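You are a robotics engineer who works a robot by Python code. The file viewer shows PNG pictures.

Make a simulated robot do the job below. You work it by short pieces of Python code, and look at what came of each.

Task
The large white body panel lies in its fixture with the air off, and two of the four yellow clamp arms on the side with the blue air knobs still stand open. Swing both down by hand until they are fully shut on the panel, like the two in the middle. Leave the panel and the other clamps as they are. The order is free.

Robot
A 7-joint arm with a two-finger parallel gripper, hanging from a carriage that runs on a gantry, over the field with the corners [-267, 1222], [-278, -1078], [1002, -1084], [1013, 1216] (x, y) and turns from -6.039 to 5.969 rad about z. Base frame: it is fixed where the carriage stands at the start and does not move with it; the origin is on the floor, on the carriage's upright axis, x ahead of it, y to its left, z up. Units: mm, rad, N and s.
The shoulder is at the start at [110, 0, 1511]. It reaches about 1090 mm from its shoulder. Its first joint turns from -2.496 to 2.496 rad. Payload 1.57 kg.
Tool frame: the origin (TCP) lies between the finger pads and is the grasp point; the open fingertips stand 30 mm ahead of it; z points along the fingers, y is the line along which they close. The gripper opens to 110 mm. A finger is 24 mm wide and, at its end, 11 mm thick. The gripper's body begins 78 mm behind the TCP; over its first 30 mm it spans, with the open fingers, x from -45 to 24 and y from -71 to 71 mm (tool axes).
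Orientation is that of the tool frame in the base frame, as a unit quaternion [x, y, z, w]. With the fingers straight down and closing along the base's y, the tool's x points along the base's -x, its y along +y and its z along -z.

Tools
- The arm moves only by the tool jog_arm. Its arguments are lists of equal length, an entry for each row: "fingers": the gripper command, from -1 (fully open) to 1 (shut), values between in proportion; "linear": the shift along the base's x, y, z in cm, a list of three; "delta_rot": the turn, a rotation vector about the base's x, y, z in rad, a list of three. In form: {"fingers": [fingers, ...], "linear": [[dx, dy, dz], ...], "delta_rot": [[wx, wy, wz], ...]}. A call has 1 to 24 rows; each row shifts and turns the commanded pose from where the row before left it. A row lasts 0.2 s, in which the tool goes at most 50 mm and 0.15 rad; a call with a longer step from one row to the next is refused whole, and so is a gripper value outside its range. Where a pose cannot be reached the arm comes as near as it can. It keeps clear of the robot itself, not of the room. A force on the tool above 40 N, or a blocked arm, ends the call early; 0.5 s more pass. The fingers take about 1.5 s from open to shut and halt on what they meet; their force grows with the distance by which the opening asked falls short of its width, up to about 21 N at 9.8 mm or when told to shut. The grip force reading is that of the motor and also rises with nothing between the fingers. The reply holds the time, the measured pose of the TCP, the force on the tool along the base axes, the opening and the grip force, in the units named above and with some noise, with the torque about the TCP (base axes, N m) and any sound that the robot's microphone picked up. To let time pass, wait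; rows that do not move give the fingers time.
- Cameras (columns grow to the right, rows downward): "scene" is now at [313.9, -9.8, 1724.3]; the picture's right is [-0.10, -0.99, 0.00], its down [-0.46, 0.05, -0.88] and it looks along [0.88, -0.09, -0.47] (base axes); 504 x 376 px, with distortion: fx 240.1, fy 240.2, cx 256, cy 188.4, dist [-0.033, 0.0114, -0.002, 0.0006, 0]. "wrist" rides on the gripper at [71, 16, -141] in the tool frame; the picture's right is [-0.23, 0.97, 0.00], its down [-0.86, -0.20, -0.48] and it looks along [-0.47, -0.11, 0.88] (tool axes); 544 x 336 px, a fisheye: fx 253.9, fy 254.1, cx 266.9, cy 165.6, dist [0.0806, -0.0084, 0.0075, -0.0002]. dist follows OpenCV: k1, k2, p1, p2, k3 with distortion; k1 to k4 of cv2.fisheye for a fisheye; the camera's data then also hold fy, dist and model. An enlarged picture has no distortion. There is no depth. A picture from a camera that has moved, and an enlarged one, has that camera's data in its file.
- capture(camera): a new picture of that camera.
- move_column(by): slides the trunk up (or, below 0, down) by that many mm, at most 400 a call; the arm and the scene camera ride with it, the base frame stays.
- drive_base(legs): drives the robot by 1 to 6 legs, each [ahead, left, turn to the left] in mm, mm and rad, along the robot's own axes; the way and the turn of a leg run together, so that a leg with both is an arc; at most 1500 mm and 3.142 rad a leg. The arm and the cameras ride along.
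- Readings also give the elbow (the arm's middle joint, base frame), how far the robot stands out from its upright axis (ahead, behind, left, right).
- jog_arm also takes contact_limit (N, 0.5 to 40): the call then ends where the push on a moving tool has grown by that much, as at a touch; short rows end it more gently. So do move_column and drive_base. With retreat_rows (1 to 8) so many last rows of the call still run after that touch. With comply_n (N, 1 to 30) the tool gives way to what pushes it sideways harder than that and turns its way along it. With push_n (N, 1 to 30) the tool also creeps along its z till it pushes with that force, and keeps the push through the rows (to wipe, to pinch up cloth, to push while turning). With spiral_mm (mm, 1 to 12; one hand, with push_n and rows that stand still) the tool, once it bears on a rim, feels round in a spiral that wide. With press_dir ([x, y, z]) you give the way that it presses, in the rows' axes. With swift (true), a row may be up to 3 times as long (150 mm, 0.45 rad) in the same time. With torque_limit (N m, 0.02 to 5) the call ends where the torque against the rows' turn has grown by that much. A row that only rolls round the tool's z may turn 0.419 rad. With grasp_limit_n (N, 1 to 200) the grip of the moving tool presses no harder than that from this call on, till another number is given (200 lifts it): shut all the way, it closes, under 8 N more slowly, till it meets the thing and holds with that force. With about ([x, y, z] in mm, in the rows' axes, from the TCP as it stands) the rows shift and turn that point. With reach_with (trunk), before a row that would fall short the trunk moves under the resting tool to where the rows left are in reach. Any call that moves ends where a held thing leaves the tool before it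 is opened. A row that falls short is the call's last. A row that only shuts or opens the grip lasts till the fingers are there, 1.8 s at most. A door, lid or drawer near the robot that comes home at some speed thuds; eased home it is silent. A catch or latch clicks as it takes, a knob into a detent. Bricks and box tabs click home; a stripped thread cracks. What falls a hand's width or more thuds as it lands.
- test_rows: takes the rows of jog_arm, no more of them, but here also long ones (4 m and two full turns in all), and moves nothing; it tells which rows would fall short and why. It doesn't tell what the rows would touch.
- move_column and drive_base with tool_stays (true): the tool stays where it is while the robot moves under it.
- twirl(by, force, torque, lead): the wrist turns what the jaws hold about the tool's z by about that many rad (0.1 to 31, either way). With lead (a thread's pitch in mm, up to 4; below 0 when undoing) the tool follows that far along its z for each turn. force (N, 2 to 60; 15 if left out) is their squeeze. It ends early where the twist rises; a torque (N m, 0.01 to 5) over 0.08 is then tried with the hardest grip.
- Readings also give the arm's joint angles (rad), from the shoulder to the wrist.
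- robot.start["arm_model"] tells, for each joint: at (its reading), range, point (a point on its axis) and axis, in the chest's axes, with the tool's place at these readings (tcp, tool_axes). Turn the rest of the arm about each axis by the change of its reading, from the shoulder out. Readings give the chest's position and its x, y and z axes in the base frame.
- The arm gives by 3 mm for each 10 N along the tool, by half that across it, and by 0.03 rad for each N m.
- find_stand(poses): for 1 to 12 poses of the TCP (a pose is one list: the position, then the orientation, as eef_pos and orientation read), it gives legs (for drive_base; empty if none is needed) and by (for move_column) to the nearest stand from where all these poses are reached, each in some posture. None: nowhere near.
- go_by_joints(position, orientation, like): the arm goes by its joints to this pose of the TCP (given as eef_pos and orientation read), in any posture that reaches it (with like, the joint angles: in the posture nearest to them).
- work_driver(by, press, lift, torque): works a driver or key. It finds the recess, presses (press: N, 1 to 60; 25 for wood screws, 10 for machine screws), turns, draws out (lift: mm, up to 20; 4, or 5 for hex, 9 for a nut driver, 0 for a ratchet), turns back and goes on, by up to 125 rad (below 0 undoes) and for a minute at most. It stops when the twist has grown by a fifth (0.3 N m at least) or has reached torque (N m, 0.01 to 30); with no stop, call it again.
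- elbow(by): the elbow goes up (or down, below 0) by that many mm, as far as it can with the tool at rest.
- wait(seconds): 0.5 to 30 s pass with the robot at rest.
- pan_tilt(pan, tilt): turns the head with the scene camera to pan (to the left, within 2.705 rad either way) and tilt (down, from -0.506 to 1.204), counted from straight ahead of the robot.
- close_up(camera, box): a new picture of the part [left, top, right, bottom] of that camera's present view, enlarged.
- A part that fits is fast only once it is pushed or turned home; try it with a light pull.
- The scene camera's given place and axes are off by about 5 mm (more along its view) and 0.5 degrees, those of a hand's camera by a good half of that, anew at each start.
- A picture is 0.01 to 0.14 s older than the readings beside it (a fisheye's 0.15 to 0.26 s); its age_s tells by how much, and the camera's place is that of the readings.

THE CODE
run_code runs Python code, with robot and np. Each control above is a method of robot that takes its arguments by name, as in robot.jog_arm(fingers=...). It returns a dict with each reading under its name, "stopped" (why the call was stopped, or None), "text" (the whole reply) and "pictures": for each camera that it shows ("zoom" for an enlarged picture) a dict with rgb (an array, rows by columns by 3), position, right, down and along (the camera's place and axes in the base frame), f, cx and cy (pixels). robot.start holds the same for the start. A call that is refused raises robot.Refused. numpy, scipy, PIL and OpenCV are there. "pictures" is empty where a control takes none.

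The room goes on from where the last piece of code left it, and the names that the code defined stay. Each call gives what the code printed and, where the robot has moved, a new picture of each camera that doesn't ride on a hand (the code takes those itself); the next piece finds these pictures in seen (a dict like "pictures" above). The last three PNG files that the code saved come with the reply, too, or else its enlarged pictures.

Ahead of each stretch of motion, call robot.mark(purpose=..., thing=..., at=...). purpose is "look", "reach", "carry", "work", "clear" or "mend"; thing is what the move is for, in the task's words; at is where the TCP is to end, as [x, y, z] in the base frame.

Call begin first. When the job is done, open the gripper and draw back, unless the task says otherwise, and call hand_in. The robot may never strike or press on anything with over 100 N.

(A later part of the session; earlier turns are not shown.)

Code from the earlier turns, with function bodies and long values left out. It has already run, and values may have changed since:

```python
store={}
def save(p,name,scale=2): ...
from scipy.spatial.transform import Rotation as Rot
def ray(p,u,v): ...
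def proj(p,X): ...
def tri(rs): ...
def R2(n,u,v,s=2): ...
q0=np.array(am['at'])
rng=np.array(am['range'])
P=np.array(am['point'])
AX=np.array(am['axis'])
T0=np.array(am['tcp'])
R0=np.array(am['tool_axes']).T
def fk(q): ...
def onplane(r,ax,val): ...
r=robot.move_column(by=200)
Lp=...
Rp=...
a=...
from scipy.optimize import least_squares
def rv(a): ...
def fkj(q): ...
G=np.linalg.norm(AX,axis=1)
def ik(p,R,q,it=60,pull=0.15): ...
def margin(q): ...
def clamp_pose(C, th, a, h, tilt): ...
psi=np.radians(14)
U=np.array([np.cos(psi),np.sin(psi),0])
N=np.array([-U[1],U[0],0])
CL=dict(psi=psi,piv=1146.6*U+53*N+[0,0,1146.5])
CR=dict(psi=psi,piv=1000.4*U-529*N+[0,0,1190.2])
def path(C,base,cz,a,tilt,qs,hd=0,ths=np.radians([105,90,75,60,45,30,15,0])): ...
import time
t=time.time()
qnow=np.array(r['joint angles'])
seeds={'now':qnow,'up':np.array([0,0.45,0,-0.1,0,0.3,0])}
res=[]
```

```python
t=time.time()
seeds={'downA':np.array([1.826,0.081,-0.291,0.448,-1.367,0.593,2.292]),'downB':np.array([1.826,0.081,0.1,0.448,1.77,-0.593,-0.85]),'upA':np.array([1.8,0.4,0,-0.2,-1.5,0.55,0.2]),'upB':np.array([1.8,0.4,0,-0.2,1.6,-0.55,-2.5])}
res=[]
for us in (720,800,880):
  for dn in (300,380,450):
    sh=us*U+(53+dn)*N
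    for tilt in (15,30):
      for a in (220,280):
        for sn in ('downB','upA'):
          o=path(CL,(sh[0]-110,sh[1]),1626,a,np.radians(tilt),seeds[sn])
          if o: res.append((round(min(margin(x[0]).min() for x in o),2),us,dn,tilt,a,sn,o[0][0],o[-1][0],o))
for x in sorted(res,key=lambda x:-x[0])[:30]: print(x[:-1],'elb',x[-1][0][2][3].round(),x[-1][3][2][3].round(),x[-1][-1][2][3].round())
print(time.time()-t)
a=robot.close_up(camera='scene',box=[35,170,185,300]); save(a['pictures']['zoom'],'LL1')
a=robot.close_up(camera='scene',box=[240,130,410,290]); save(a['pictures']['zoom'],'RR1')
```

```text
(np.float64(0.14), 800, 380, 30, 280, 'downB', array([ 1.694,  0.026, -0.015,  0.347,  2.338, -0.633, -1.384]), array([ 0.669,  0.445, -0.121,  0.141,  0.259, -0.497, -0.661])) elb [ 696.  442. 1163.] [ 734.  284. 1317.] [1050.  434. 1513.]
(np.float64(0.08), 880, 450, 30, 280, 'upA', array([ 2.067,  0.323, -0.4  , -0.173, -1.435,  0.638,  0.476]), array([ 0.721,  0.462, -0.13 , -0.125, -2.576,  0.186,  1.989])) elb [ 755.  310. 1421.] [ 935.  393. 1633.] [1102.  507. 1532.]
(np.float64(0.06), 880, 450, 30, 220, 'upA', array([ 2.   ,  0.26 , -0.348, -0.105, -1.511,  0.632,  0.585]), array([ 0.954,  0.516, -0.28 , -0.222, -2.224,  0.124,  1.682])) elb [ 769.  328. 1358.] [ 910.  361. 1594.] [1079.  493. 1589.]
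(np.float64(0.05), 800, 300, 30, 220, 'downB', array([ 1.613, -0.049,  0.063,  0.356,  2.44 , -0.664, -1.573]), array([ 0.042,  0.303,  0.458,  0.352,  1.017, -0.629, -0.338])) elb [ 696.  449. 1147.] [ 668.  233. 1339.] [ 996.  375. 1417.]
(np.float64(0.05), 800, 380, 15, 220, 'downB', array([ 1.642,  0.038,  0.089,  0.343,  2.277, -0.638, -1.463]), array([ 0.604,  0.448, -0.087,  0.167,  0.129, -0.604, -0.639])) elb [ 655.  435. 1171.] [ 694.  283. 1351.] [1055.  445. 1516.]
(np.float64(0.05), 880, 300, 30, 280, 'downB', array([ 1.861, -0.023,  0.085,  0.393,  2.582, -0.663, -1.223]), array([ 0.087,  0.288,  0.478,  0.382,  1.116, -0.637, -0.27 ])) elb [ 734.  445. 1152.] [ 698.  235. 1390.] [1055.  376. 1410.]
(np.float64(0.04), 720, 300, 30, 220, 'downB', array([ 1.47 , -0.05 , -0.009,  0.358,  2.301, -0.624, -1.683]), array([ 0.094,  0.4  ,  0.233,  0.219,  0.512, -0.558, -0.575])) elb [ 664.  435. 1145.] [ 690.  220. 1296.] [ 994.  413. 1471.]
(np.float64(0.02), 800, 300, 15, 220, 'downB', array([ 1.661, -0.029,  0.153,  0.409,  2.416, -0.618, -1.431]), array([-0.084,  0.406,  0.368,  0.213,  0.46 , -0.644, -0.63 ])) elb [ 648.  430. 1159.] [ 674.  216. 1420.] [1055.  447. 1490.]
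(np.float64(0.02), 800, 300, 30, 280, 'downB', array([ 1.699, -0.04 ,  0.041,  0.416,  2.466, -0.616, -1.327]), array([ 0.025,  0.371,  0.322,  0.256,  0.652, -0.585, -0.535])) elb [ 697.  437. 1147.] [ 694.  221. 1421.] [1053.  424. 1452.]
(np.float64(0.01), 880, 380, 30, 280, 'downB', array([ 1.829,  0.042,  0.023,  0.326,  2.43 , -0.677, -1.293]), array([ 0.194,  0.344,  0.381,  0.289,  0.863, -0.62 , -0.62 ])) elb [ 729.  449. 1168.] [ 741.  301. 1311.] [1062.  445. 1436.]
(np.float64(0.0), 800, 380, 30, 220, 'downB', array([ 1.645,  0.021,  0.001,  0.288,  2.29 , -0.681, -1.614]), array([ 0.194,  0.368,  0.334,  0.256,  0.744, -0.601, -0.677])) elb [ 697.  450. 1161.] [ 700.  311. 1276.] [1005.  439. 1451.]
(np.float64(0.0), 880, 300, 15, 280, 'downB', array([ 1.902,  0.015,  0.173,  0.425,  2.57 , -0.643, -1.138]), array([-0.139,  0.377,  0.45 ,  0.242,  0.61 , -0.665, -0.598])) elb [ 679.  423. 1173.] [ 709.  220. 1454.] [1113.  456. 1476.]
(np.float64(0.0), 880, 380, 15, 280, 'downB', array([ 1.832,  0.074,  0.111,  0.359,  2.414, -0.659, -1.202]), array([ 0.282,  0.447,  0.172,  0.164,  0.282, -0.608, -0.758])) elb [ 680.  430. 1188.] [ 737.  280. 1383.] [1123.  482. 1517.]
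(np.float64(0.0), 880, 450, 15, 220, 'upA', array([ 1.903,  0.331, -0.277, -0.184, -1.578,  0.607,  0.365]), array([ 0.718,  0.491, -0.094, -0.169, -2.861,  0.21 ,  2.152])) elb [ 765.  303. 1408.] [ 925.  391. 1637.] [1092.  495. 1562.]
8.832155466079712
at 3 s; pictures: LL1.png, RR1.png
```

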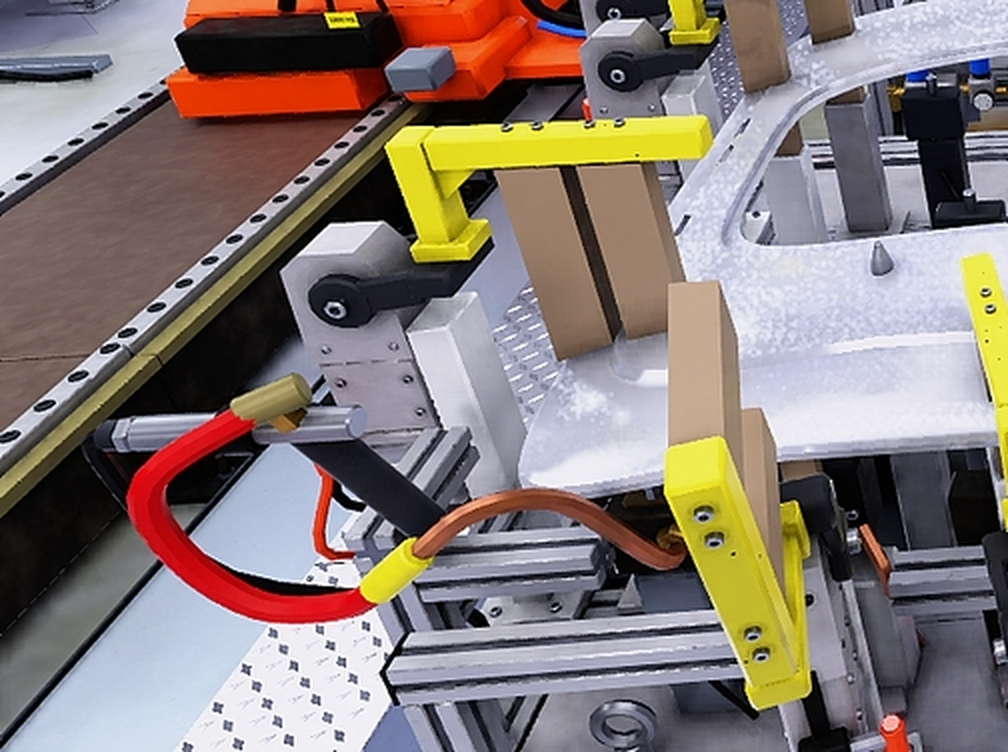

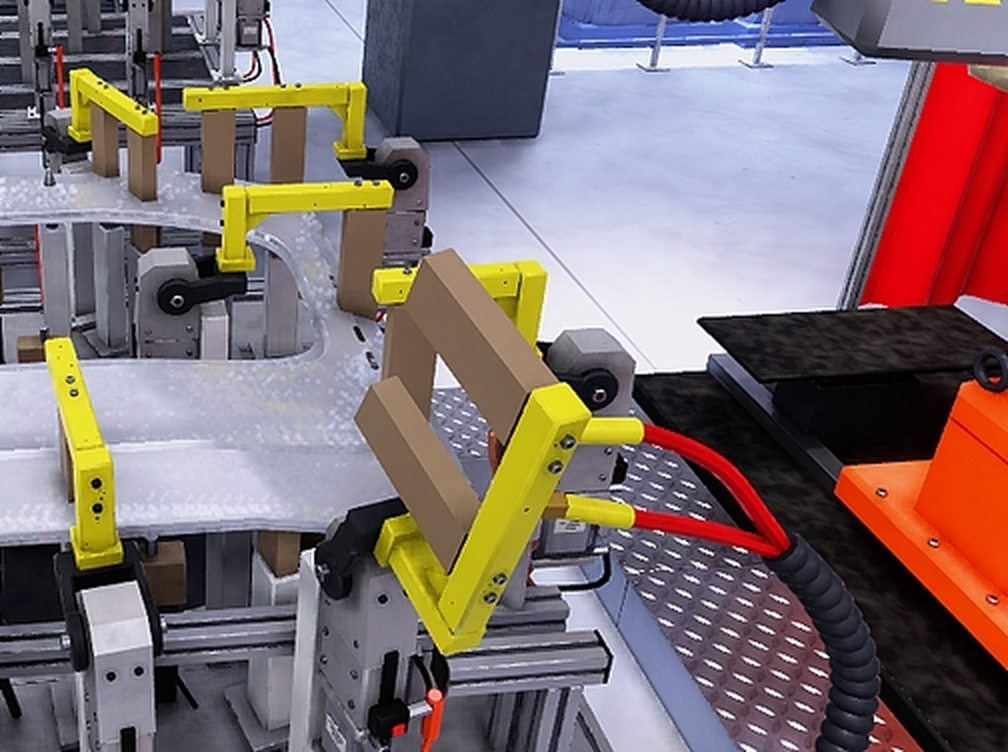

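```python
def pose2(C,th,a,h,pitch):
    return clamp_pose(C,th,a,h,np.pi/2-th-pitch)
def path2(C,base,cz,a,p0,p1,qs,hd=0,n=6):
    Rb=rv(np.array([0,0,hd]));c=np.array([base[0],base[1],cz]);q=qs;out=[]
    for i,s in enumerate(np.linspace(0,1,n)):
        p,R=pose2(C,np.radians(105*(1-s)),a,132,np.radians(p0+(p1-p0)*s))
        q,e,pts=ik(Rb.T@(p-c),Rb.T@R,q,it=36 if i==0 else 16)
        out.append((q,e,pts@Rb.T+c))
        if e>8: return None
    return out
t=time.time()
seeds={'down':np.array([-1.7,0.05,-0.1,0.4,-2.0,-0.6,1.2]),'up':np.array([-1.8,0.4,0,-0.2,-1.6,-0.55,2.5])}
res=[]
for (p0,p1) in ((-30,75),(-40,65),(0,70),(20,70),(30,60)):
 for us in (540,620,700):
  for dn in (-250,-330,-410):
    sh=us*U+(-529+dn)*N
    for a in (230,310):
        for sn in seeds:
          o=path2(CR,(sh[0]-110,sh[1]),1640,a,p0,p1,seeds[sn])
          if o: res.append((round(float(min(margin(x[0]).min() for x in o)),2),(p0,p1),us,dn,a,sn,o[0][0],o[-1][0],o))
for pp in ((-30,75),(-40,65),(0,70),(20,70),(30,60)):
  for x in sorted([x for x in res if x[1]==pp],key=lambda x:-x[0])[:5]: print(x[:-1],'elb',x[-1][0][2][3].round(),x[-1][3][2][3].round(),x[-1][-1][2][3].round())
print(time.time()-t)
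```

```text
(0.02, (-30, 75), 700, -410, 230, 'down', array([-1.988,  0.086, -0.122,  0.324, -2.341, -0.594,  1.457]), array([-0.494,  0.457, -0.328,  0.166, -0.342, -0.628,  0.75 ])) elb [ 728. -574. 1210.] [ 824. -362. 1447.] [1143. -408. 1548.]
(0.0, (-30, 75), 700, -410, 230, 'up', array([-2.461,  0.347,  0.173, -0.196, -1.365, -0.669,  2.78 ]), array([-0.836,  0.499, -0.066,  0.102, -0.184, -0.568,  0.68 ])) elb [ 631. -465. 1427.] [ 879. -427. 1701.] [1128. -393. 1584.]
(0.07, (-40, 65), 700, -410, 230, 'down', array([-1.988,  0.074, -0.06 ,  0.29 , -2.367, -0.62 ,  1.573]), array([-0.502,  0.361, -0.454,  0.286, -0.84 , -0.658,  0.549])) elb [ 759. -572. 1198.] [ 804. -372. 1417.] [1083. -390. 1477.]
(0.01, (-40, 65), 620, -330, 230, 'down', array([-1.876, -0.001, -0.016,  0.384, -2.3  , -0.548,  1.56 ]), array([-0.309,  0.386, -0.419,  0.254, -0.651, -0.628,  0.473])) elb [ 724. -565. 1168.] [ 794. -297. 1411.] [1067. -378. 1492.]
(0.0, (-40, 65), 700, -330, 230, 'down', array([-2.008,  0.004, -0.087,  0.373, -2.445, -0.59 ,  1.487]), array([-0.44 ,  0.306, -0.531,  0.385, -1.142, -0.681,  0.164])) elb [ 755. -567. 1173.] [ 774. -299. 1447.] [1045. -321. 1451.]
(0.0, (0, 70), 620, -330, 230, 'down', array([-1.892,  0.122, -0.311,  0.542, -2.167, -0.429,  0.719]), array([-0.351,  0.446, -0.322,  0.179, -0.378, -0.602,  0.576])) elb [ 566. -506. 1265.] [ 834. -297. 1476.] [1094. -389. 1537.]
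(0.0, (0, 70), 700, -410, 230, 'down', array([-1.958,  0.152, -0.305,  0.411, -2.251, -0.551,  1.054]), array([-0.426,  0.4  , -0.445,  0.231, -0.635, -0.655,  0.674])) elb [ 646. -559. 1282.] [ 850. -356. 1470.] [1116. -404. 1508.]
(0.03, (30, 60), 620, -330, 230, 'down', array([-1.77 ,  0.274, -0.433,  0.606, -2.135, -0.492,  0.061]), array([-0.356,  0.351, -0.439,  0.301, -0.817, -0.622,  0.372])) elb [ 536. -423. 1403.] [ 855. -300. 1488.] [1041. -364. 1466.]
(0.02, (30, 60), 700, -330, 230, 'down', array([-1.973,  0.254, -0.439,  0.564, -2.29 , -0.535,  0.361]), array([-0.516,  0.294, -0.512,  0.413, -1.2  , -0.658,  0.101])) elb [ 568. -473. 1389.] [ 849. -279. 1495.] [1024. -312. 1438.]
(0.02, (30, 60), 700, -410, 230, 'down', array([-1.847,  0.247, -0.439,  0.473, -2.146, -0.591,  0.625]), array([-0.57 ,  0.338, -0.452,  0.319, -0.972, -0.642,  0.471])) elb [ 615. -515. 1384.] [ 870. -354. 1484.] [1057. -381. 1458.]
11.893998622894287
at 3 s; pictures: none, as the robot has not moved
```

```python
from scipy.optimize import minimize
def optimise(C,qa,qb,us0,dn0,rigid=False,n=6,tl=(-50,30),arng=(210,330),p0=0,p1=65,cz=1640):
    ths=np.radians(np.linspace(105,0,n));Up=C['piv']@U;Np=C['piv']@N
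    x0=np.r_[us0/100,dn0/100,np.mean(arng)/100,np.radians(p0),np.radians(p1),0.,(np.linspace(qa,qb,n)*G).ravel()]
    def eq(x):
        sh=(Up+x[0]*100)*U+(Np+x[1]*100)*N;c=np.array([sh[0]-110,sh[1],cz]);o=[]
        for i,th in enumerate(ths):
            p,R=pose2(C,th,x[2]*100,132,x[3]+(x[4]-x[3])*i/(n-1))
            pp,RR,pts,J=fkj(x[6+7*i:13+7*i]/G)
            o+=list((pp+c-p)/300)+list(Rot.from_matrix(R@RR.T).as_rotvec())
        if rigid:o.append(x[4]-x[3]-np.radians(105))
        return np.array(o)
    def ineq(x):
        Q=x[6:].reshape(n,7);lo=rng[:,0]*G;hi=rng[:,1]*G
        t0=np.pi/2-ths[0]-x[3];t1=np.pi/2-x[4]
        return np.r_[(Q-lo-x[5]).ravel(),(hi-Q-x[5]).ravel(),np.abs(Q[:,3]-0.76)-0.35,t0-np.radians(tl[0]),np.radians(tl[1])-t0,t1-np.radians(tl[0]),np.radians(tl[1])-t1,x[2]*100-arng[0],arng[1]-x[2]*100]
    f=lambda x:-x[5]+0.01*np.sum(np.diff(x[6:].reshape(n,7),axis=0)**2)
    s=minimize(f,x0,constraints=[dict(type='eq',fun=eq),dict(type='ineq',fun=ineq)],method='SLSQP',options=dict(maxiter=60,ftol=1e-4))
    x=s.x
    print('ok',s.success,'err',np.abs(eq(x)).max().round(4),'us,dn,a',(x[:3]*100).round(),'pitch',np.degrees(x[3:5]).round(),'margin',x[5].round(3))
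    print(x[6:].reshape(n,7)/G)
    return x
t=time.time()
qa=np.array([-1.9,0.086,-0.122,0.324,-2.341,-0.594,1.457]);qb=np.array([-0.494,0.457,-0.328,0.3,-0.342,-0.6,0.75])
xa=optimise(CR,qa,qb,-300,-400)
xb=optimise(CR,qa,qb,-300,-400,rigid=True,p0=-40)
qa=np.array([-1.9,0.4,0.,-0.2,-1.365,-0.5,1.2]);qb=np.array([-0.8,0.5,0,-0.15,-0.2,-0.2,0.7])
xc=optimise(CR,qa,qb,-200,-450,p0=30)
print(time.time()-t)
```

```text
ok True err 0.0 us,dn,a [-376. -354.  210.] pitch [-6. 60.] margin 0.212
[[-1.958  0.09  -0.161  0.491 -2.038 -0.501  0.935]
 [-1.752  0.204 -0.239  0.586 -1.833 -0.451  0.215]
 [-1.384  0.293 -0.384  0.593 -1.736 -0.477 -0.167]
 [-1.023  0.317 -0.445  0.531 -1.583 -0.563 -0.136]
 [-0.644  0.315 -0.522  0.43  -1.357 -0.61   0.084]
 [-0.315  0.344 -0.522  0.278 -0.925 -0.61   0.46 ]]
ok True err 0.0 us,dn,a [-354. -350.  236.] pitch [-45.  60.] margin 0.214
[[-2.063  0.005  0.093  0.352 -2.159 -0.609  1.522]
 [-1.988  0.061  0.119  0.498 -1.792 -0.52   0.92 ]
 [-1.749  0.163  0.109  0.592 -1.37  -0.552  0.302]
 [-1.334  0.27  -0.108  0.585 -1.263 -0.584 -0.069]
 [-0.846  0.311 -0.357  0.486 -1.241 -0.609 -0.007]
 [-0.305  0.345 -0.521  0.278 -0.918 -0.609  0.453]]
ok True err 0.0 us,dn,a [-191. -556.  210.] pitch [35. 60.] margin 0.252
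[[-2.209  0.502  0.002 -0.023 -0.889 -0.597  1.93 ]
 [-2.209  0.557  0.102 -0.042 -0.877 -0.557  1.75 ]
 [-2.209  0.562  0.225  0.012 -0.836 -0.545  1.422]
 [-1.956  0.562  0.191  0.027 -0.716 -0.526  1.246]
 [-1.592  0.541  0.069  0.038 -0.574 -0.512  1.159]
 [-1.162  0.477 -0.142  0.103 -0.523 -0.543  1.106]]
23.790788650512695
at 3 s; pictures: none, as the robot has not moved
```

```python
def cur(r): return np.array(r['eef_pos'],float),Rot.from_quat(r['orientation']).as_matrix()
def torows(p,R,poses,fing):
    lin=[];rot=[]
    for (p2,R2_) in poses:
        lin.append(((p2-p)/10).tolist());rot.append(Rot.from_matrix(R2_@R.T).as_rotvec().tolist());p,R=p2,R2_
    f=list(fing) if hasattr(fing,'__len__') else [fing]*len(lin)
    return dict(fingers=[float(x) for x in f],linear=lin,delta_rot=rot)
def stand_for(C,us,dn,hd):
    sh=C['piv']+us*U+dn*N
    return np.array([sh[0]-110*np.cos(hd),sh[1]-110*np.sin(hd),hd])
def emul(st,poses,rr):
    b=rr['robot x, y, heading'];Rn=rv(np.array([0,0,b[2]]));Rs=rv(np.array([0,0,st[2]]))
    return [(Rn@Rs.T@(p-[st[0],st[1],0])+[b[0],b[1],0],Rn@Rs.T@R) for p,R in poses]
def swing_poses(C,a,tilt,ths,h=132): return [clamp_pose(C,np.radians(t),a,h,np.radians(tilt)) for t in ths]
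p,R=cur(r)
for (us,dn,a,tilt) in ((-354,-350,240,30),(-340,-380,240,25),(-320,-400,250,30),(-380,-330,240,30)):
    st=stand_for(CR,us,dn,1.0)
    sw=swing_poses(CR,a,tilt,np.linspace(105,-3,13))
    pre=(sw[0][0]-80*sw[0][1][:,2],sw[0][1])
    o=robot.test_rows(**torows(p,R,emul(st,[pre]+sw,r),0))
    print(us,dn,a,tilt,st,pre[0]);print(o['text'])
print(o.keys())
print(robot.find_stand(poses=[list(p_)+list(Rot.from_matrix(R_).as_quat()) for p_,R_ in sw[:12]])['text'])
```

```text
-354 -350 240 30 [ 780.415 -789.073    1.   ] [ 859.786 -330.826 1331.29 ]
every row is in reach
-340 -380 240 25 [ 801.257 -814.795    1.   ] [ 855.211 -331.967 1336.435]
every row is in reach
-320 -400 250 30 [ 825.501 -829.363    1.   ] [ 857.275 -331.452 1340.949]
every row is in reach
-380 -330 240 30 [ 750.349 -775.957    1.   ] [ 859.786 -330.826 1331.29 ]
every row is in reach
dict_keys(['stopped', 'text', 'every row is in reach', 'pictures'])
legs: [[450.0, -75.0, 0.0]]
by: 0.0
at 3 s; pictures: scene
```

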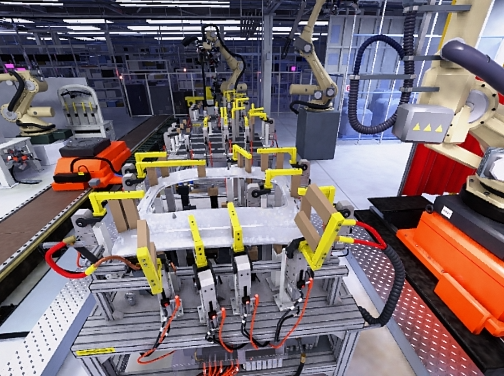

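```python
t=time.time()
def trial(C,us,dn,a,tilt,hd,rr=None):
    rr=rr or r;p,R=cur(rr)
    st=stand_for(C,us,dn,hd)
    sw=swing_poses(C,a,tilt,np.linspace(105,-3,13))
    pre=(sw[0][0]-80*sw[0][1][:,2],sw[0][1])
    return robot.test_rows(**torows(p,R,emul(st,[pre]+sw,rr),0))['text']
for us in (-500,-430,-360,-290):
    for dn in (-200,-280,-360,-440):
        print(us,dn,trial(CR,us,dn,240,30,1.0)[:330].replace('\n',' | '))
print(time.time()-t)
```

```text
-500 -200 would fall short: row 6, 7, 8, 9 (row 6: joint 4 at its end (1 is at the shoulder); short by 29.0 mm and 0.105 rad; another posture of the arm reaches the last pose; with reach_with the robot looks for a place from which the rows are in reach)
-500 -280 every row is in reach
-500 -360 would fall short: row 14 (row 14: the arm can't take that pose from this posture; short by 18.0 mm and 0.07 rad; no clear posture reaches the last pose from here; it does with the tool turned by [0.175, -0.157, 0.122] rad about the base axes; with reach_with the robot looks for a place from which the rows are in reach)
-500 -440 would fall short: row 13, 14 (row 13: the arm can't take that pose from this posture; short by 17.0 mm and 0.052 rad; no clear posture reaches the last pose from here; it does with the tool turned by [-0.017, -0.489, 0.175] rad about the base axes; with reach_with the robot looks for a place from which the rows are in reach)
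-430 -200 would fall short: row 5, 6, 7, 8, 9, 10, 11, 12, 13, 14 (row 5: joint 4 at its end (1 is at the shoulder); short by 18.0 mm and 0.07 rad; another posture of the arm reaches the last pose; with reach_with the robot looks for a place from which the rows are in reach)
-430 -280 every row is in reach
-430 -360 every row is in reach
-430 -440 would fall short: row 14 (row 14: the arm can't take that pose from this posture; short by 8.0 mm and 0.035 rad; no clear posture reaches the last pose from here; it does with the tool turned by [0.175, -0.157, 0.122] rad about the base axes; with reach_with the robot looks for a place from which the rows are in reach)
-360 -200 would fall short: row 5, 6, 7, 8, 9, 10, 11, 12, 13, 14 (row 5: joint 4 at its end (1 is at the shoulder); short by 19.0 mm and 0.07 rad; another posture of the arm reaches the last pose; with reach_with the robot looks for a place from which the rows are in reach)
-360 -280 would fall short: row 7, 8, 9, 10 (row 7: joint 4 at its end (1 is at the shoulder); short by 19.0 mm and 0.07 rad; another posture of the arm reaches the last pose; with reach_with the robot looks for a place from which the rows are in reach)
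-360 -360 every row is in reach
-360 -440 every row is in reach
-290 -200 would fall short: row 6, 7, 8, 9, 10, 11, 12, 13, 14 (row 6: joint 4, 6 at its end (1 is at the shoulder); short by 43.0 mm and 0.157 rad; another posture of the arm reaches the last pose; with reach_with the robot looks for a place from which the rows are in reach)
-290 -280 would fall short: row 7, 8, 9, 10, 11, 12, 13, 14 (row 7: joint 4 at its end (1 is at the shoulder); short by 19.0 mm and 0.07 rad; another posture of the arm reaches the last pose; with reach_with the robot looks for a place from which the rows are in reach)
-290 -360 every row is in reach
-290 -440 would fall short: row 1 (row 1: joint 6 at its end (1 is at the shoulder); short by 17.0 mm and 0.209 rad; another posture of the arm reaches the last pose; with reach_with the robot looks for a place from which the rows are in reach)
6.29106330871582
at 3 s; pictures: scene
```

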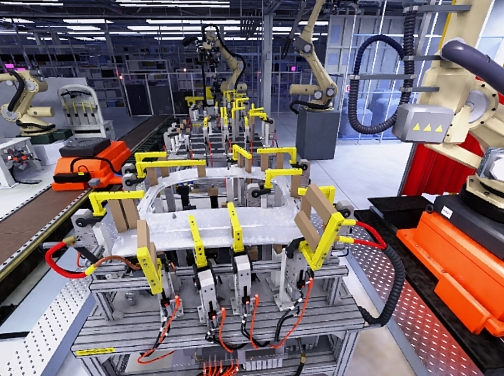

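```python
robot.mark(purpose='look',thing='way to the right open yellow clamp arm',at=[506,419,1200])
r=robot.pan_tilt(pan=-0.85,tilt=0.485)
print(r['text'])
s=robot.capture(camera='scene')['pictures']['scene'];save(s,'s2',2)
print({k:v for k,v in s.items() if k!='rgb'})
print(proj(s,[[745,-805,z] for z in (1100,1450,1900)]))
```

```text
time: 4.6
eef_pos: [505.0, 418.6, 1200.6]
orientation: [0.001, 1.0, -0.001, 0.0]
wrist_force: [0.1, -0.2, -0.2]
torque: [-0.03, 0.01, 0.05]
width: 110.2
grip_force: 0.0
joint angles: [-0.068, 0.267, -0.621, 0.243, -0.836, -0.684, 0.721]
elbow: [344.0, 277.7, 1439.9]
trunk travel left (down, up): [-564.0, 31.0]
robot x, y, heading: [2.2, 0.9, -0.003]
stands out: [573.0, 140.0, 489.0, 136.0]
chest position: [-0.9, -0.0, 1626.5]
chest axes: [[1.0, 0.0, 0.0], [0.0, 1.0, 0.0], [0.0, 0.0, 1.0]]
head pan, tilt: [-0.852, 0.485]
{'position': array([ 282.2,  -71. , 1926.3]), 'right': array([-0.752, -0.659,  0.   ]), 'down': array([-0.308,  0.351, -0.884]), 'along': array([ 0.583, -0.665, -0.467]), 'f': 240.1, 'cx': 256.0, 'cy': 188.4, 'fy': 240.2, 'dist': array([-0.033,  0.011, -0.002,  0.001,  0.   ]), 'model': 'radial', 'age_s': 0.039}
[[284.344 257.419]
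 [289.175 193.476]
 [298.039  71.339]]
at 5 s; pictures: scene, s2.png
```

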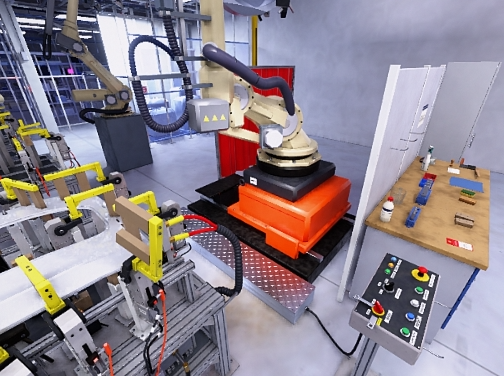

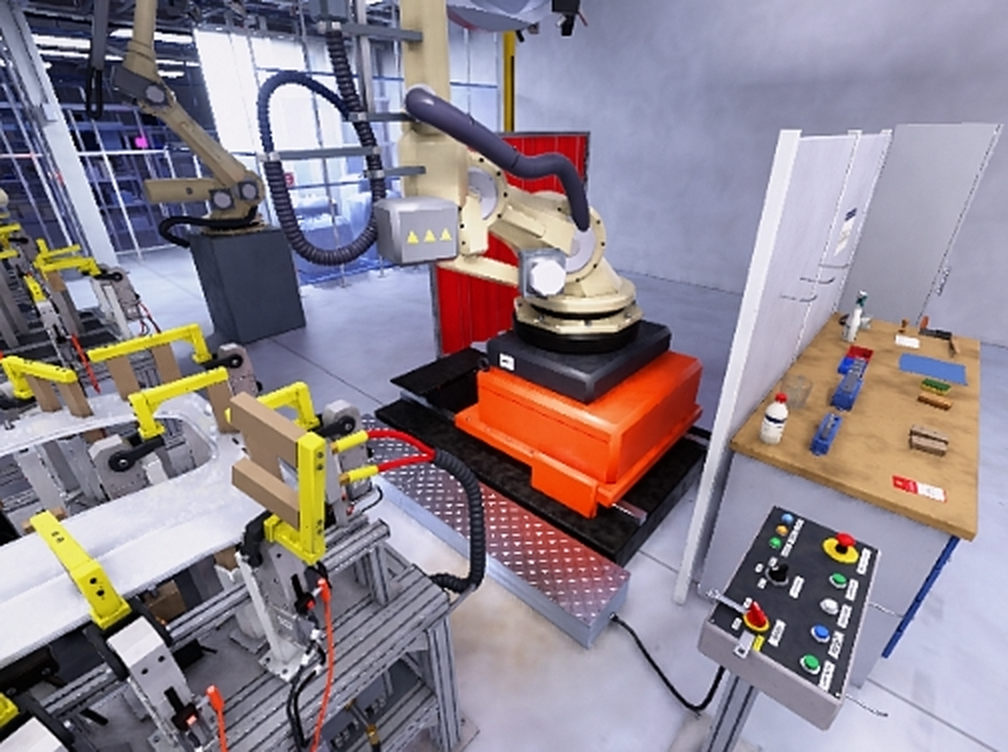

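```python
def leg_to(rr,st):
    b=np.array(rr['robot x, y, heading'],float);d=np.array(st[:2])-b[:2];c,s=np.cos(b[2]),np.sin(b[2])
    d=np.array([c*d[0]+s*d[1],-s*d[0]+c*d[1]]);th=st[2]-b[2]
    if abs(th)<1e-4: return [float(d[0]),float(d[1]),0.]
    V=np.array([[np.sin(th),-(1-np.cos(th))],[1-np.cos(th),np.sin(th)]])/th
    v=np.linalg.solve(V,d);return [float(v[0]),float(v[1]),float(th)]
a=robot.close_up(camera='scene',box=[100,185,200,295]); save(a['pictures']['zoom'],'R2')
st=stand_for(CR,-385,-365,0.9);lg=leg_to(r,st);print(st,lg)
print(trial(CR,-385,-365,240,30,0.9))
robot.mark(purpose='reach',thing='right open yellow clamp arm',at=[730,-151,1200])
r=robot.drive_base(legs=[lg]);print(r['text'])
```

```text
[ 745.021 -804.732    0.9  ] [331.15864830771085, -1084.5247374841974, 0.903]
every row is in reach
time: 10.4
eef_pos: [732.5, -153.8, 1200.6]
orientation: [-0.43, 0.903, 0.001, 0.0]
wrist_force: [-0.3, -0.7, -0.3]
torque: [0.0, 0.0, 0.01]
width: 110.2
grip_force: 0.1
joint angles: [-0.068, 0.267, -0.621, 0.243, -0.836, -0.686, 0.721]
elbow: [737.2, -370.5, 1437.7]
trunk travel left (down, up): [-566.0, 29.0]
robot x, y, heading: [741.9, -808.6, 0.887]
stands out: [573.0, 140.0, 490.0, 136.0]
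chest position: [739.6, -811.3, 1627.3]
chest axes: [[0.6287, 0.7776, 0.0], [-0.7776, 0.6287, 0.0001], [0.0001, 0.0, 1.0]]
head pan, tilt: [-0.852, 0.485]
cut short: leg 1
at 10 s; pictures: scene, R2.png
```

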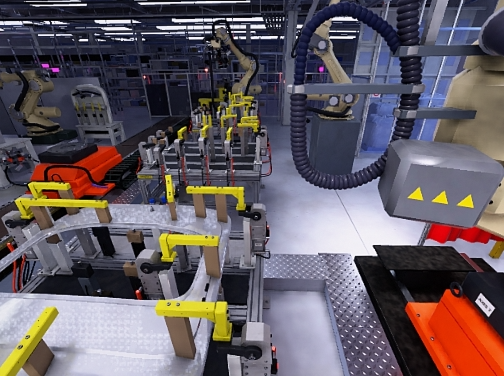

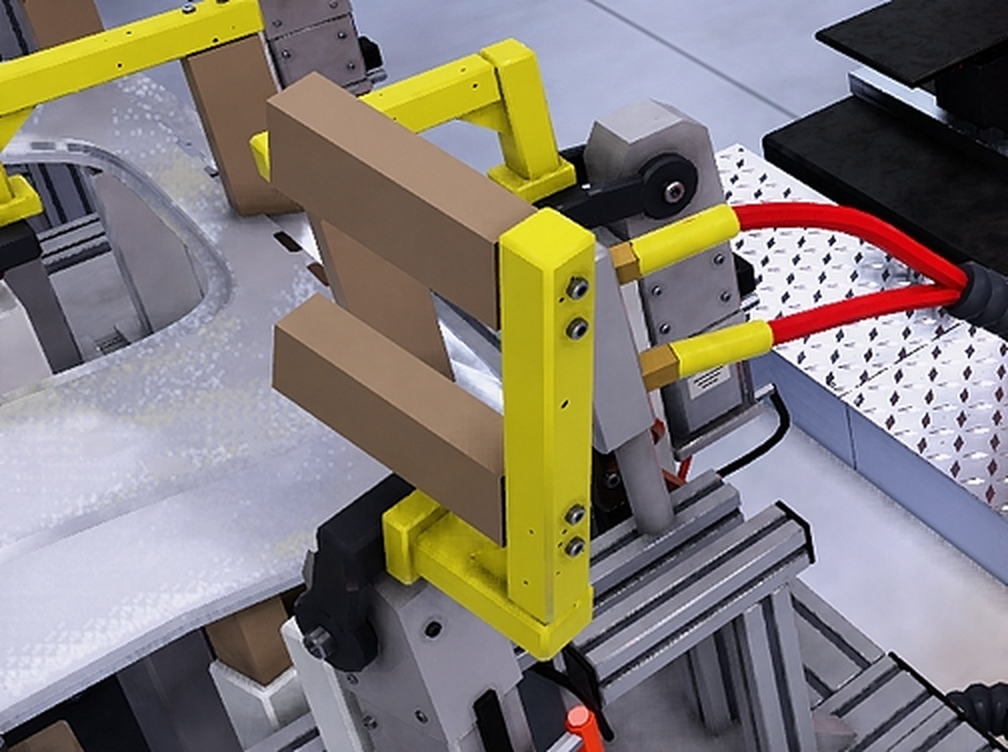

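```python
robot.mark(purpose='look',thing='right open yellow clamp arm',at=[732,-154,1200])
r=robot.pan_tilt(pan=0.2,tilt=0.95)
s=robot.capture(camera='scene')['pictures']['scene'];save(s,'s3',2)
print({k:v for k,v in s.items() if k!='rgb'})
def zoom_at(pts,name,pad=15,cam='scene'):
    s=robot.capture(camera=cam)['pictures'][cam]
    uv=proj(s,pts);lo=uv.min(0)-pad;hi=uv.max(0)+pad
    H,W=s['rgb'].shape[:2]
    box=[int(max(0,lo[0])),int(max(0,lo[1])),int(min(W,hi[0])),int(min(H,hi[1]))]
    a=robot.close_up(camera=cam,box=box);save(a['pictures']['zoom'],name);return box
print(zoom_at([[881,-339,1505],[942,-293,1229],[1047,-296,1546],[1110,-300,1190],[1115,-251,1344]],'R3'))
print(zoom_at([[880,290,1420],[940,270,1180],[1110,286,1146],[1060,330,1460]],'L3'))
```

```text
{'position': array([ 912.3, -573.5, 1886.2]), 'right': array([ 0.887, -0.462,  0.   ]), 'down': array([-0.376, -0.722, -0.581]), 'along': array([ 0.269,  0.515, -0.814]), 'f': 240.1, 'cx': 256.0, 'cy': 188.4, 'fy': 240.2, 'dist': array([-0.033,  0.011, -0.002,  0.001,  0.   ]), 'model': 'radial', 'age_s': 0.019}
[164, 145, 286, 261]
[116, 44, 222, 154]
at 12 s; pictures: scene, s3.png, R3.png, L3.png
```

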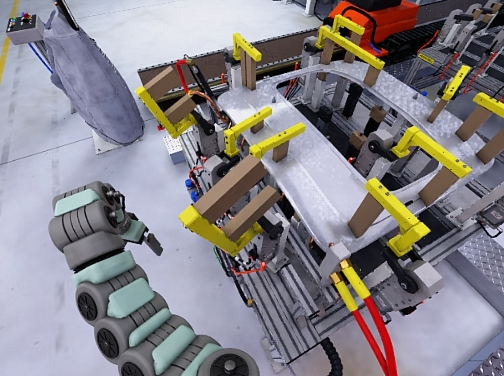

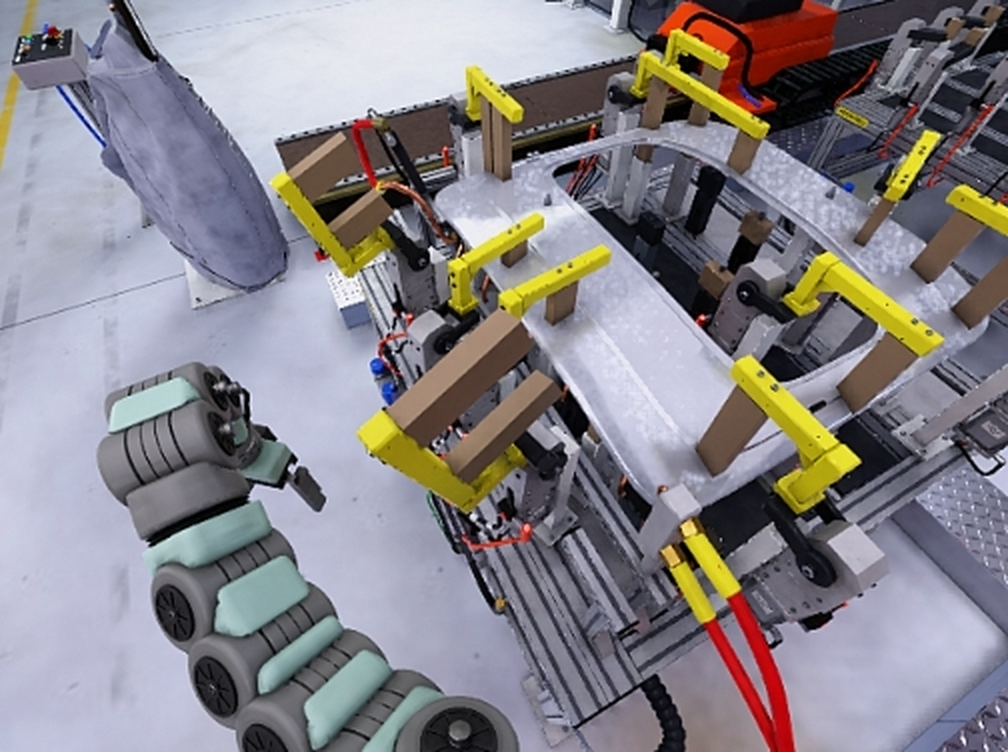

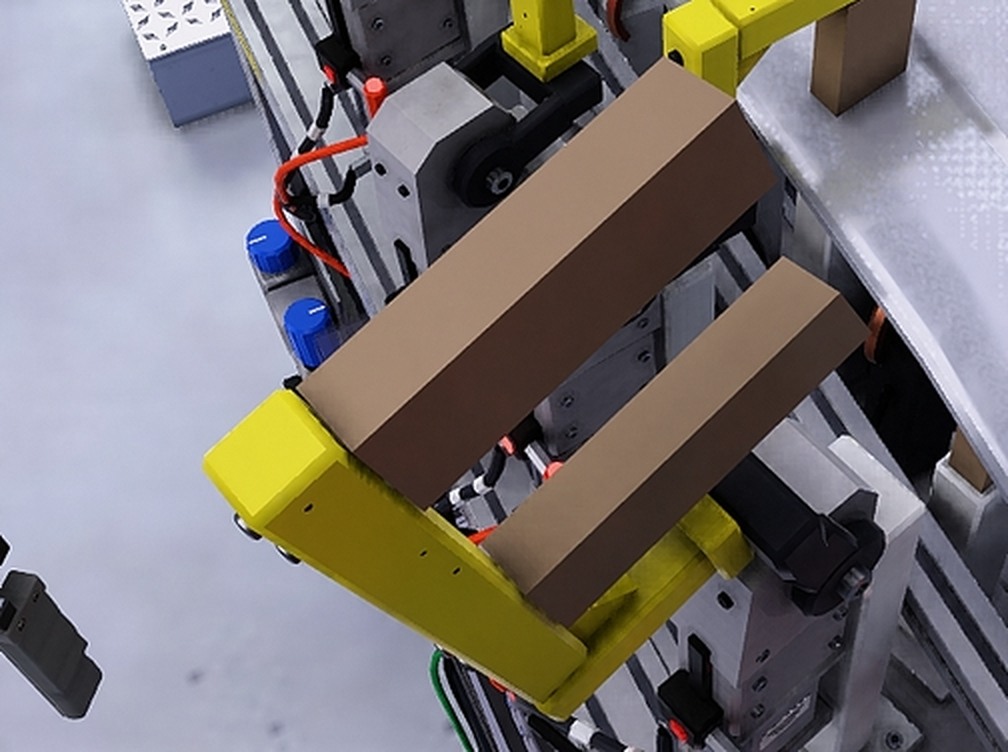

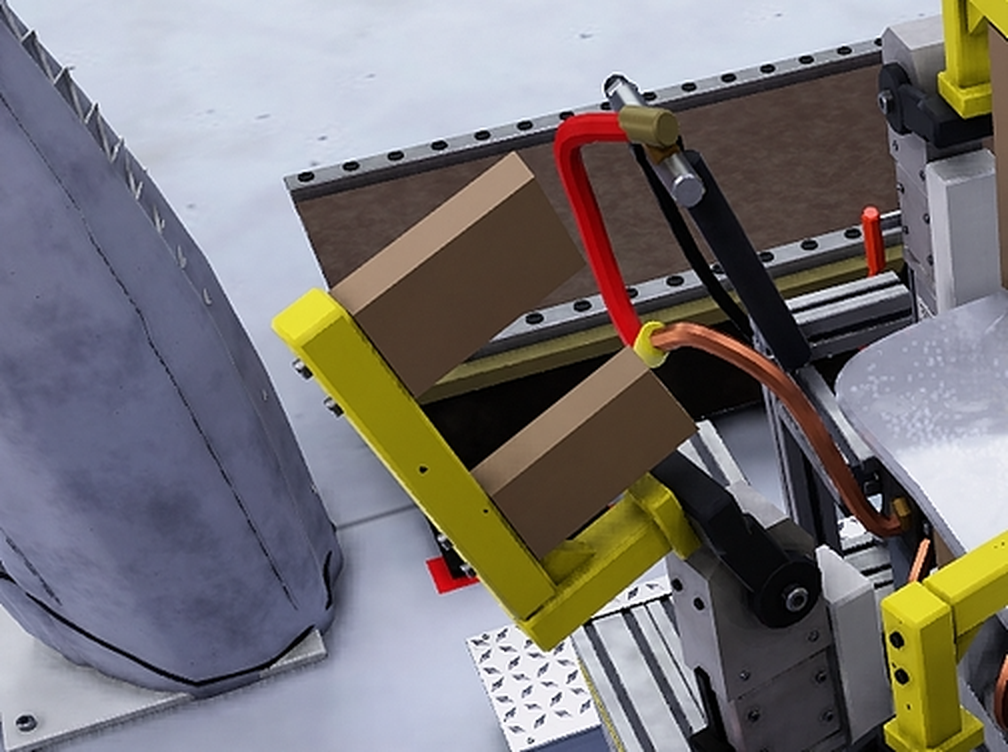

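```python
Rq={'b1':dict(R0=(670,270),R1=(648,349),R2=(578,288),R3=(243,527)),
'b2':dict(R0=(649,320),R1=(628,390),R2=(577,328),R3=(287,555)),
'b3':dict(R0=(556,532),R1=(539,570),R2=(575,514)),'b4':dict(R0=(541,568),R1=(524,599),R2=(575,546)),
'pivL':dict(R0=(281,590),R1=(251,559),R2=(317,642)),
'blk1_R':dict(R0=(484,38),R1=(463,39),R2=(315,71),R3=(735,100)),'blk1_L':dict(R0=(443,46),R1=(417,53),R2=(267,99),R3=(665,56)),
'blk2_R':dict(R0=(395,277),R1=(373,243),R2=(318,292),R3=(838,293)),'blk2_L':dict(R0=(359,286),R1=(331,257),R2=(275,324),R3=(783,256)),
'topFL':dict(R0=(615,196),R1=(590,266),R2=(502,238),R3=(283,390)),'topFR':dict(R0=(668,186),R1=(645,254),R2=(548,207),R3=(340,448)),
'topBR':dict(R0=(706,224),R1=(685,305),R2=(594,237),R3=(257,520)),'topBL':dict(R0=(650,236),R1=(628,318),R2=(549,270),R3=(204,460)),
'holeR':dict(R0=(410,610),R3=(725,599))}
XR={}
for k,d in Rq.items():
    X,e=tri([R2(n,*uv) for n,uv in d.items()]);XR[k]=X;print('R',k,X,np.round(e,1),'u,n',(X@U).round(1),(X@N).round(1))
Lq={'b1':dict(L0=(406,287),L1=(412,376),L3=(298,369)),'b2':dict(L0=(426,337),L1=(428,412),L3=(330,406)),'b3':dict(L0=(495,517),L1=(484,548),L3=(444,542)),'b4':dict(L0=(510,555),L1=(496,578),L3=(467,572)),
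'piv':dict(L0=(666,467),L1=(631,412),L3=(797,599)),'blk2R':dict(L0=(520,230),L1=(496,222),L3=(650,367)),'blk1R':dict(L1=(435,39),L3=(533,176)),'blk1L':dict(L1=(362,42),L3=(514,151)),
'topFL':dict(L0=(351,190),L1=(358,283),L3=(313,288)),'topFR':dict(L0=(437,179),L1=(441,264),L3=(339,311)),'topBL':dict(L0=(346,248),L1=(358,343),L3=(272,320)),'topBR':dict(L0=(440,237),L1=(444,327),L3=(295,346)),
'm3':dict(L0=(914,333),L1=(878,277),L3=(897,638)),'m4':dict(L0=(921,381),L1=(884,320),L3=(901,677)),'hole':dict(L0=(596,537),L1=(565,498),L3=(699,603))}
XL={}
for k,d in Lq.items():
    X,e=tri([R2(n,*uv) for n,uv in d.items()]);XL[k]=X;print('L',k,X,np.round(e,1),'u,n',(X@U).round(1),(X@N).round(1))
o,d=R2('R3',858,578)
Xp=o+d*((-529-45)-o@N)/(d@N);print('right pivot bolt',Xp,Xp@U)
# neighbours
print('side clamp R tip',tri([R2('RR1',376,275),R2('s3',738,364)]))
print('side clamp L tip',tri([R2('LL1',706,120),R2('s3',517,108)]))
print('mid R tip',tri([R2('M1',540,53),R2('s3',604,250)]))
print('gun',tri([R2('R2',605,237),R2('s3',678,490)]))
```

```text
R b1 [ 887.9   -328.027 1480.226] [3.3 2.6 8.2 4. ] u,n 782.2 -533.1
R b2 [ 895.583 -327.088 1453.479] [3.2 2.6 8.6 4.4] u,n 789.9 -534.0
R b3 [ 903.928 -305.263 1344.475] [3.3 3.4 5.5] u,n 803.2 -514.9
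R b4 [ 911.414 -304.348 1319.1  ] [3.5 3.5 5.6] u,n 810.7 -515.8
R pivL [1072.111 -217.037 1204.355] [4.  2.9 6.2] u,n 987.8 -470.0
R blk1_R [1063.758 -298.816 1540.014] [3.8 4.1 7.2 1.3] u,n 959.9 -547.3
R blk1_L [1053.207 -272.907 1539.459] [4.3 4.2 7.4 1.3] u,n 955.9 -519.6
R blk2_R [1120.466 -284.824 1385.782] [3.6 3.7 7.6 1.4] u,n 1018.3 -547.4
R blk2_L [1109.944 -258.807 1385.367] [4.6 3.4 8.2 1.3] u,n 1014.4 -519.6
R topFL [ 912.151 -308.764 1506.634] [3.3 2.5 6.9 2.2] u,n 810.4 -520.3
R topFR [ 919.456 -335.32  1507.087] [4.4 3.1 7.6 1.8] u,n 811.0 -547.8
R topBR [ 891.785 -341.397 1499.59 ] [3.7 3.5 7.8 1.9] u,n 782.7 -547.0
R topBL [ 885.093 -314.824 1498.448] [2.3 3.  6.8 2.6] u,n 782.6 -519.6
R holeR [1064.096 -302.095 1184.743] [0.4 0.4] u,n 959.4 -550.5
L b1 [ 889.289  278.077 1390.971] [1.1 1.3 0.3] u,n 930.1 54.7
L b2 [ 896.334  279.805 1365.537] [0.9 1.2 0.4] u,n 937.4 54.7
L b3 [ 924.304  287.508 1260.114] [1.3 1.2 0.4] u,n 966.4 55.4
L b4 [ 930.343  288.91  1234.929] [1.7 1.1 0.8] u,n 972.6 55.3
L piv [1128.087  291.501 1131.401] [1.8 1.7 0.4] u,n 1165.1 9.9
L blk2R [1071.893  312.028 1313.83 ] [0.5 2.4 2.1] u,n 1115.5 43.4
L blk1R [1035.558  302.441 1442.836] [1.8 1.8] u,n 1078.0 42.9
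L blk1L [1033.897  331.24  1443.875] [1.2 1.2] u,n 1083.3 71.3
L topFL [ 911.783  298.358 1418.779] [1.7 1.9 0.5] u,n 956.9 68.9
L topFR [ 919.061  270.95  1418.566] [1.1 1.6 0.6] u,n 957.3 40.6
L topBL [ 887.094  292.747 1410.317] [0.2 1.  0.8] u,n 931.6 69.4
L topBR [ 892.741  263.703 1410.087] [0.4 1.  1.2] u,n 930.0 39.9
L m3 [1151.149  155.383 1194.282] [1.2 2.4 1.2] u,n 1154.5 -127.7
L m4 [1150.544  155.114 1163.055] [1.3 1.7 0.4] u,n 1153.9 -127.8
L hole [1064.872  310.253 1137.594] [0.8 1.6 0.8] u,n 1108.3 43.4
right pivot bolt [1140.003 -307.337 1141.479] 1031.7887710643374
side clamp R tip (array([1401.466, -350.658, 1330.687]), [3.16783127981157, 3.1678312798113533])
side clamp L tip (array([1463.1  ,  461.685, 1334.669]), [2.815320094189174, 2.8153200941890644])
mid R tip (array([1424.601,   15.834, 1256.87 ]), [0.3780837299919238, 0.3780837299915443])
gun (array([1210.417, -466.098, 1284.076]), [12.254734348358234, 12.254734348358305])
at 12 s; pictures: none, as the robot has not moved
```

```python
Rq['holeR']=dict(R0=(410,610),R3=(725,599))
extra={'sideR':dict(R0=(680,381),R1=(699,274),R2=(674,190)),'holeL':dict(R0=(374,617),R1=(351,600),R2=(433,628)),
'barhole':dict(R0=(601,402),R1=(581,458),R2=(564,403))}
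obs={**{'R'+k:v for k,v in Rq.items()},**{'L'+k:v for k,v in Lq.items()},**extra}
def corr(p,x,name=''):
    B=np.stack([p['right'],p['down'],p['along']],1)
    u_,_,vt=np.linalg.svd(B);B=u_@vt
    B2=B@rv(x[:3]);q=dict(p);q['right'],q['down'],q['along']=B2.T;q['position']=p['position']+B@x[3:6]
    if name.endswith('0'): q['position']=q['position']+[0,0,x[6]]
    return q
def ba(obs,verbose=True):
    keys=list(obs);X0=np.array([tri([R2(n,*uv) for n,uv in obs[k].items()])[0] for k in keys])
    names=sorted({n for d in obs.values() for n in d})
    def f(x):
        cams={n:corr(store[n],x[:7],n) for n in names};X=x[7:].reshape(-1,3);o=[]
        for i,k in enumerate(keys):
            for n,uv in obs[k].items():
                o+=list(((proj(cams[n],X[i])[0]+.5)*2-.5-uv)/2.0)
        return np.r_[o,x[:3]/0.008,x[3:5]/5,x[5]/10,x[6]/2]
    s=least_squares(f,np.r_[np.zeros(7),X0.ravel()],loss='soft_l1',x_scale=np.r_[[.01]*3,np.ones(4+X0.size)*5])
    print('cam err',np.degrees(s.x[:3]),s.x[3:7],'rms px',2*np.sqrt(np.mean(s.fun[:-7]**2)))
    return s.x[:7],dict(zip(keys,s.x[7:].reshape(-1,3)))
ce,XX=ba(obs)
for k,X in XX.items(): print(k,X.round(1),'u,n',(X@U).round(1),(X@N).round(1))
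p,R=cur(r)
tips=[p+R@[x,y,30] for y in (-60,60) for x in (-12,12)]
print(zoom_at(tips+[p+R@[0,0,-78]],'F3',pad=12))
print(proj(store['F3'],tips)*2+.5);print(proj(corr(store['F3'],ce),tips)*2+.5)
```

```text
cam err [ 0.293 -0.014  0.061] [-0.531 -4.467 10.266  0.194] rms px 1.0148769894803666
Rb1 [ 892.8 -327.3 1487.4] u,n 787.1 -533.5
Rb2 [ 900.2 -326.  1461.3] u,n 794.6 -534.1
Rb3 [ 932.5 -316.4 1333.2] u,n 828.3 -532.6
Rb4 [ 941.  -315.8 1306.6] u,n 836.6 -534.1
RpivL [1106.4 -226.1 1189.7] u,n 1018.8 -487.0
Rblk1_R [1064.3 -298.5 1547.5] u,n 960.5 -547.1
Rblk1_L [1054.4 -273.  1546.8] u,n 957.0 -519.9
Rblk2_R [1119.4 -284.  1396.8] u,n 1017.4 -546.4
Rblk2_L [1109.5 -258.4 1396. ] u,n 1014.1 -519.1
RtopFL [ 916.8 -308.6 1513.4] u,n 814.9 -521.2
RtopFR [ 924.1 -334.6 1514.1] u,n 815.7 -548.2
RtopBR [ 897.  -340.7 1506.4] u,n 787.9 -547.6
RtopBL [ 890.2 -314.5 1505.1] u,n 787.7 -520.5
RholeR [1065.4 -297.1 1197.4] u,n 961.8 -546.0
Lb1 [ 895.6  274.  1398.5] u,n 935.3 49.2
Lb2 [ 902.5  275.6 1373.5] u,n 942.4 49.1
Lb3 [ 930.   283.  1270.3] u,n 970.9 49.6
Lb4 [ 936.   284.4 1245.8] u,n 977.0 49.5
Lpiv [1130.   286.3 1145.7] u,n 1165.7 4.4
Lblk2R [1074.7  306.6 1323.8] u,n 1117.0 37.5
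Lblk1R [1039.   297.1 1451.1] u,n 1080.0 36.9
Lblk1L [1037.6  325.7 1452.1] u,n 1085.5 65.0
LtopFL [ 917.7  294.1 1425.9] u,n 961.6 63.3
LtopFR [ 924.8  266.9 1425.8] u,n 961.9 35.2
LtopBL [ 893.3  288.4 1417.6] u,n 936.6 63.7
LtopBR [ 898.8  259.5 1417.4] u,n 934.9 34.4
Lm3 [1152.2  152.1 1207.4] u,n 1154.8 -131.1
Lm4 [1151.7  151.9 1176.9] u,n 1154.2 -131.2
Lhole [1068.   304.8 1151.3] u,n 1110.0 37.4
sideR [1343.3 -605.  1204.9] u,n 1157.0 -912.0
holeL [1056.7 -271.7 1199.8] u,n 959.6 -519.3
barhole [ 913.6 -317.3 1415.2] u,n 809.7 -528.9
[113, 218, 175, 264]
[[818.076 446.293]
 [765.956 561.803]
 [261.348 332.584]
 [200.064 443.878]]
[[800.414 503.965]
 [747.042 622.146]
 [236.042 388.34 ]
 [173.187 502.12 ]]
at 12 s; pictures: F3.png
```

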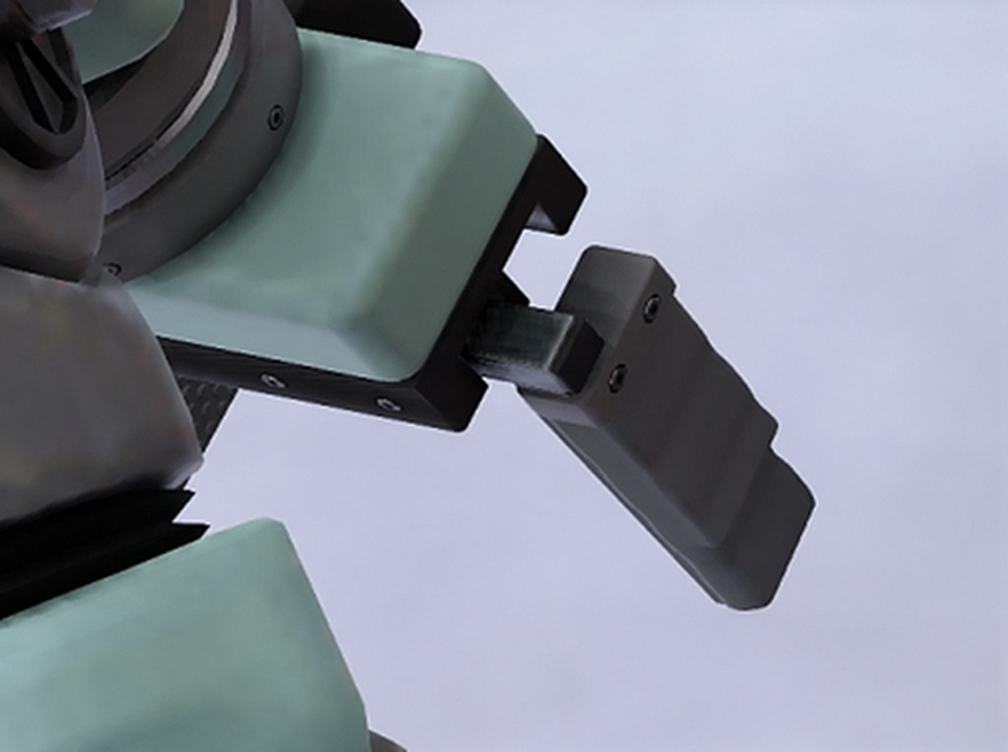

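```python
CR=dict(psi=psi,piv=1018.8*U-533.8*N+[0,0,1189.7],h=125,th=105.3)
CL=dict(psi=psi,piv=1165.7*U+49.3*N+[0,0,1145.7],h=137,th=105.3)
def RC(n,u,v): return ray(corr(store[n],ce,n),(u+.5)/2-.5,(v+.5)/2-.5)
o,d=RC('R3',858,578);Xp=o+d*((-533.8-46)-o@N)/(d@N);print('right-hand pivot bolt',Xp,Xp@U)
def ease(n,k=3):
    w=np.minimum(1,np.minimum(np.arange(1,n+1),np.arange(n,0,-1))/k);return np.cumsum(w)/w.sum()
def interp(p,R,p2,R2_,ss):
    w=Rot.from_matrix(R2_@R.T).as_rotvec()
    return [(p+(p2-p)*s,rv(w*s)@R) for s in ss]
def fcmd(w): return 1-2*w/110
A=240;TILT=30
gp,gR=clamp_pose(CR,np.radians(CR['th']),A,CR['h'],np.radians(TILT))
pre=gp-110*gR[:,2]
p,R=cur(r)
ss=ease(20)
poses=interp(p,R,pre,gR,ss)
rows=torows(p,R,poses,-1+(fcmd(66)+1)*ss)
print(gp,pre,np.linalg.norm(rows['delta_rot'],axis=1).max())
sw=swing_poses(CR,A,TILT,[105.3,70,35,-3],CR['h'])
print(robot.test_rows(**torows(p,R,poses[1::2]+swing_poses(CR,A,TILT,np.linspace(105.3,-4,13),CR['h']),0))['text'])
print('max u of fingertips',max(((pp+RR@[x,y,30])@U) for pp,RR in poses for x in (-12,12) for y in (-66,66)))
```

```text
right-hand pivot bolt [1127.165 -316.516 1196.5  ] 1017.1114481869595
[ 939.239 -315.963 1388.21 ] [ 864.163 -334.681 1310.022] 0.13353209325689763
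every row is in reach
max u of fingertips 787.1588081627214
at 12 s; pictures: scene
```

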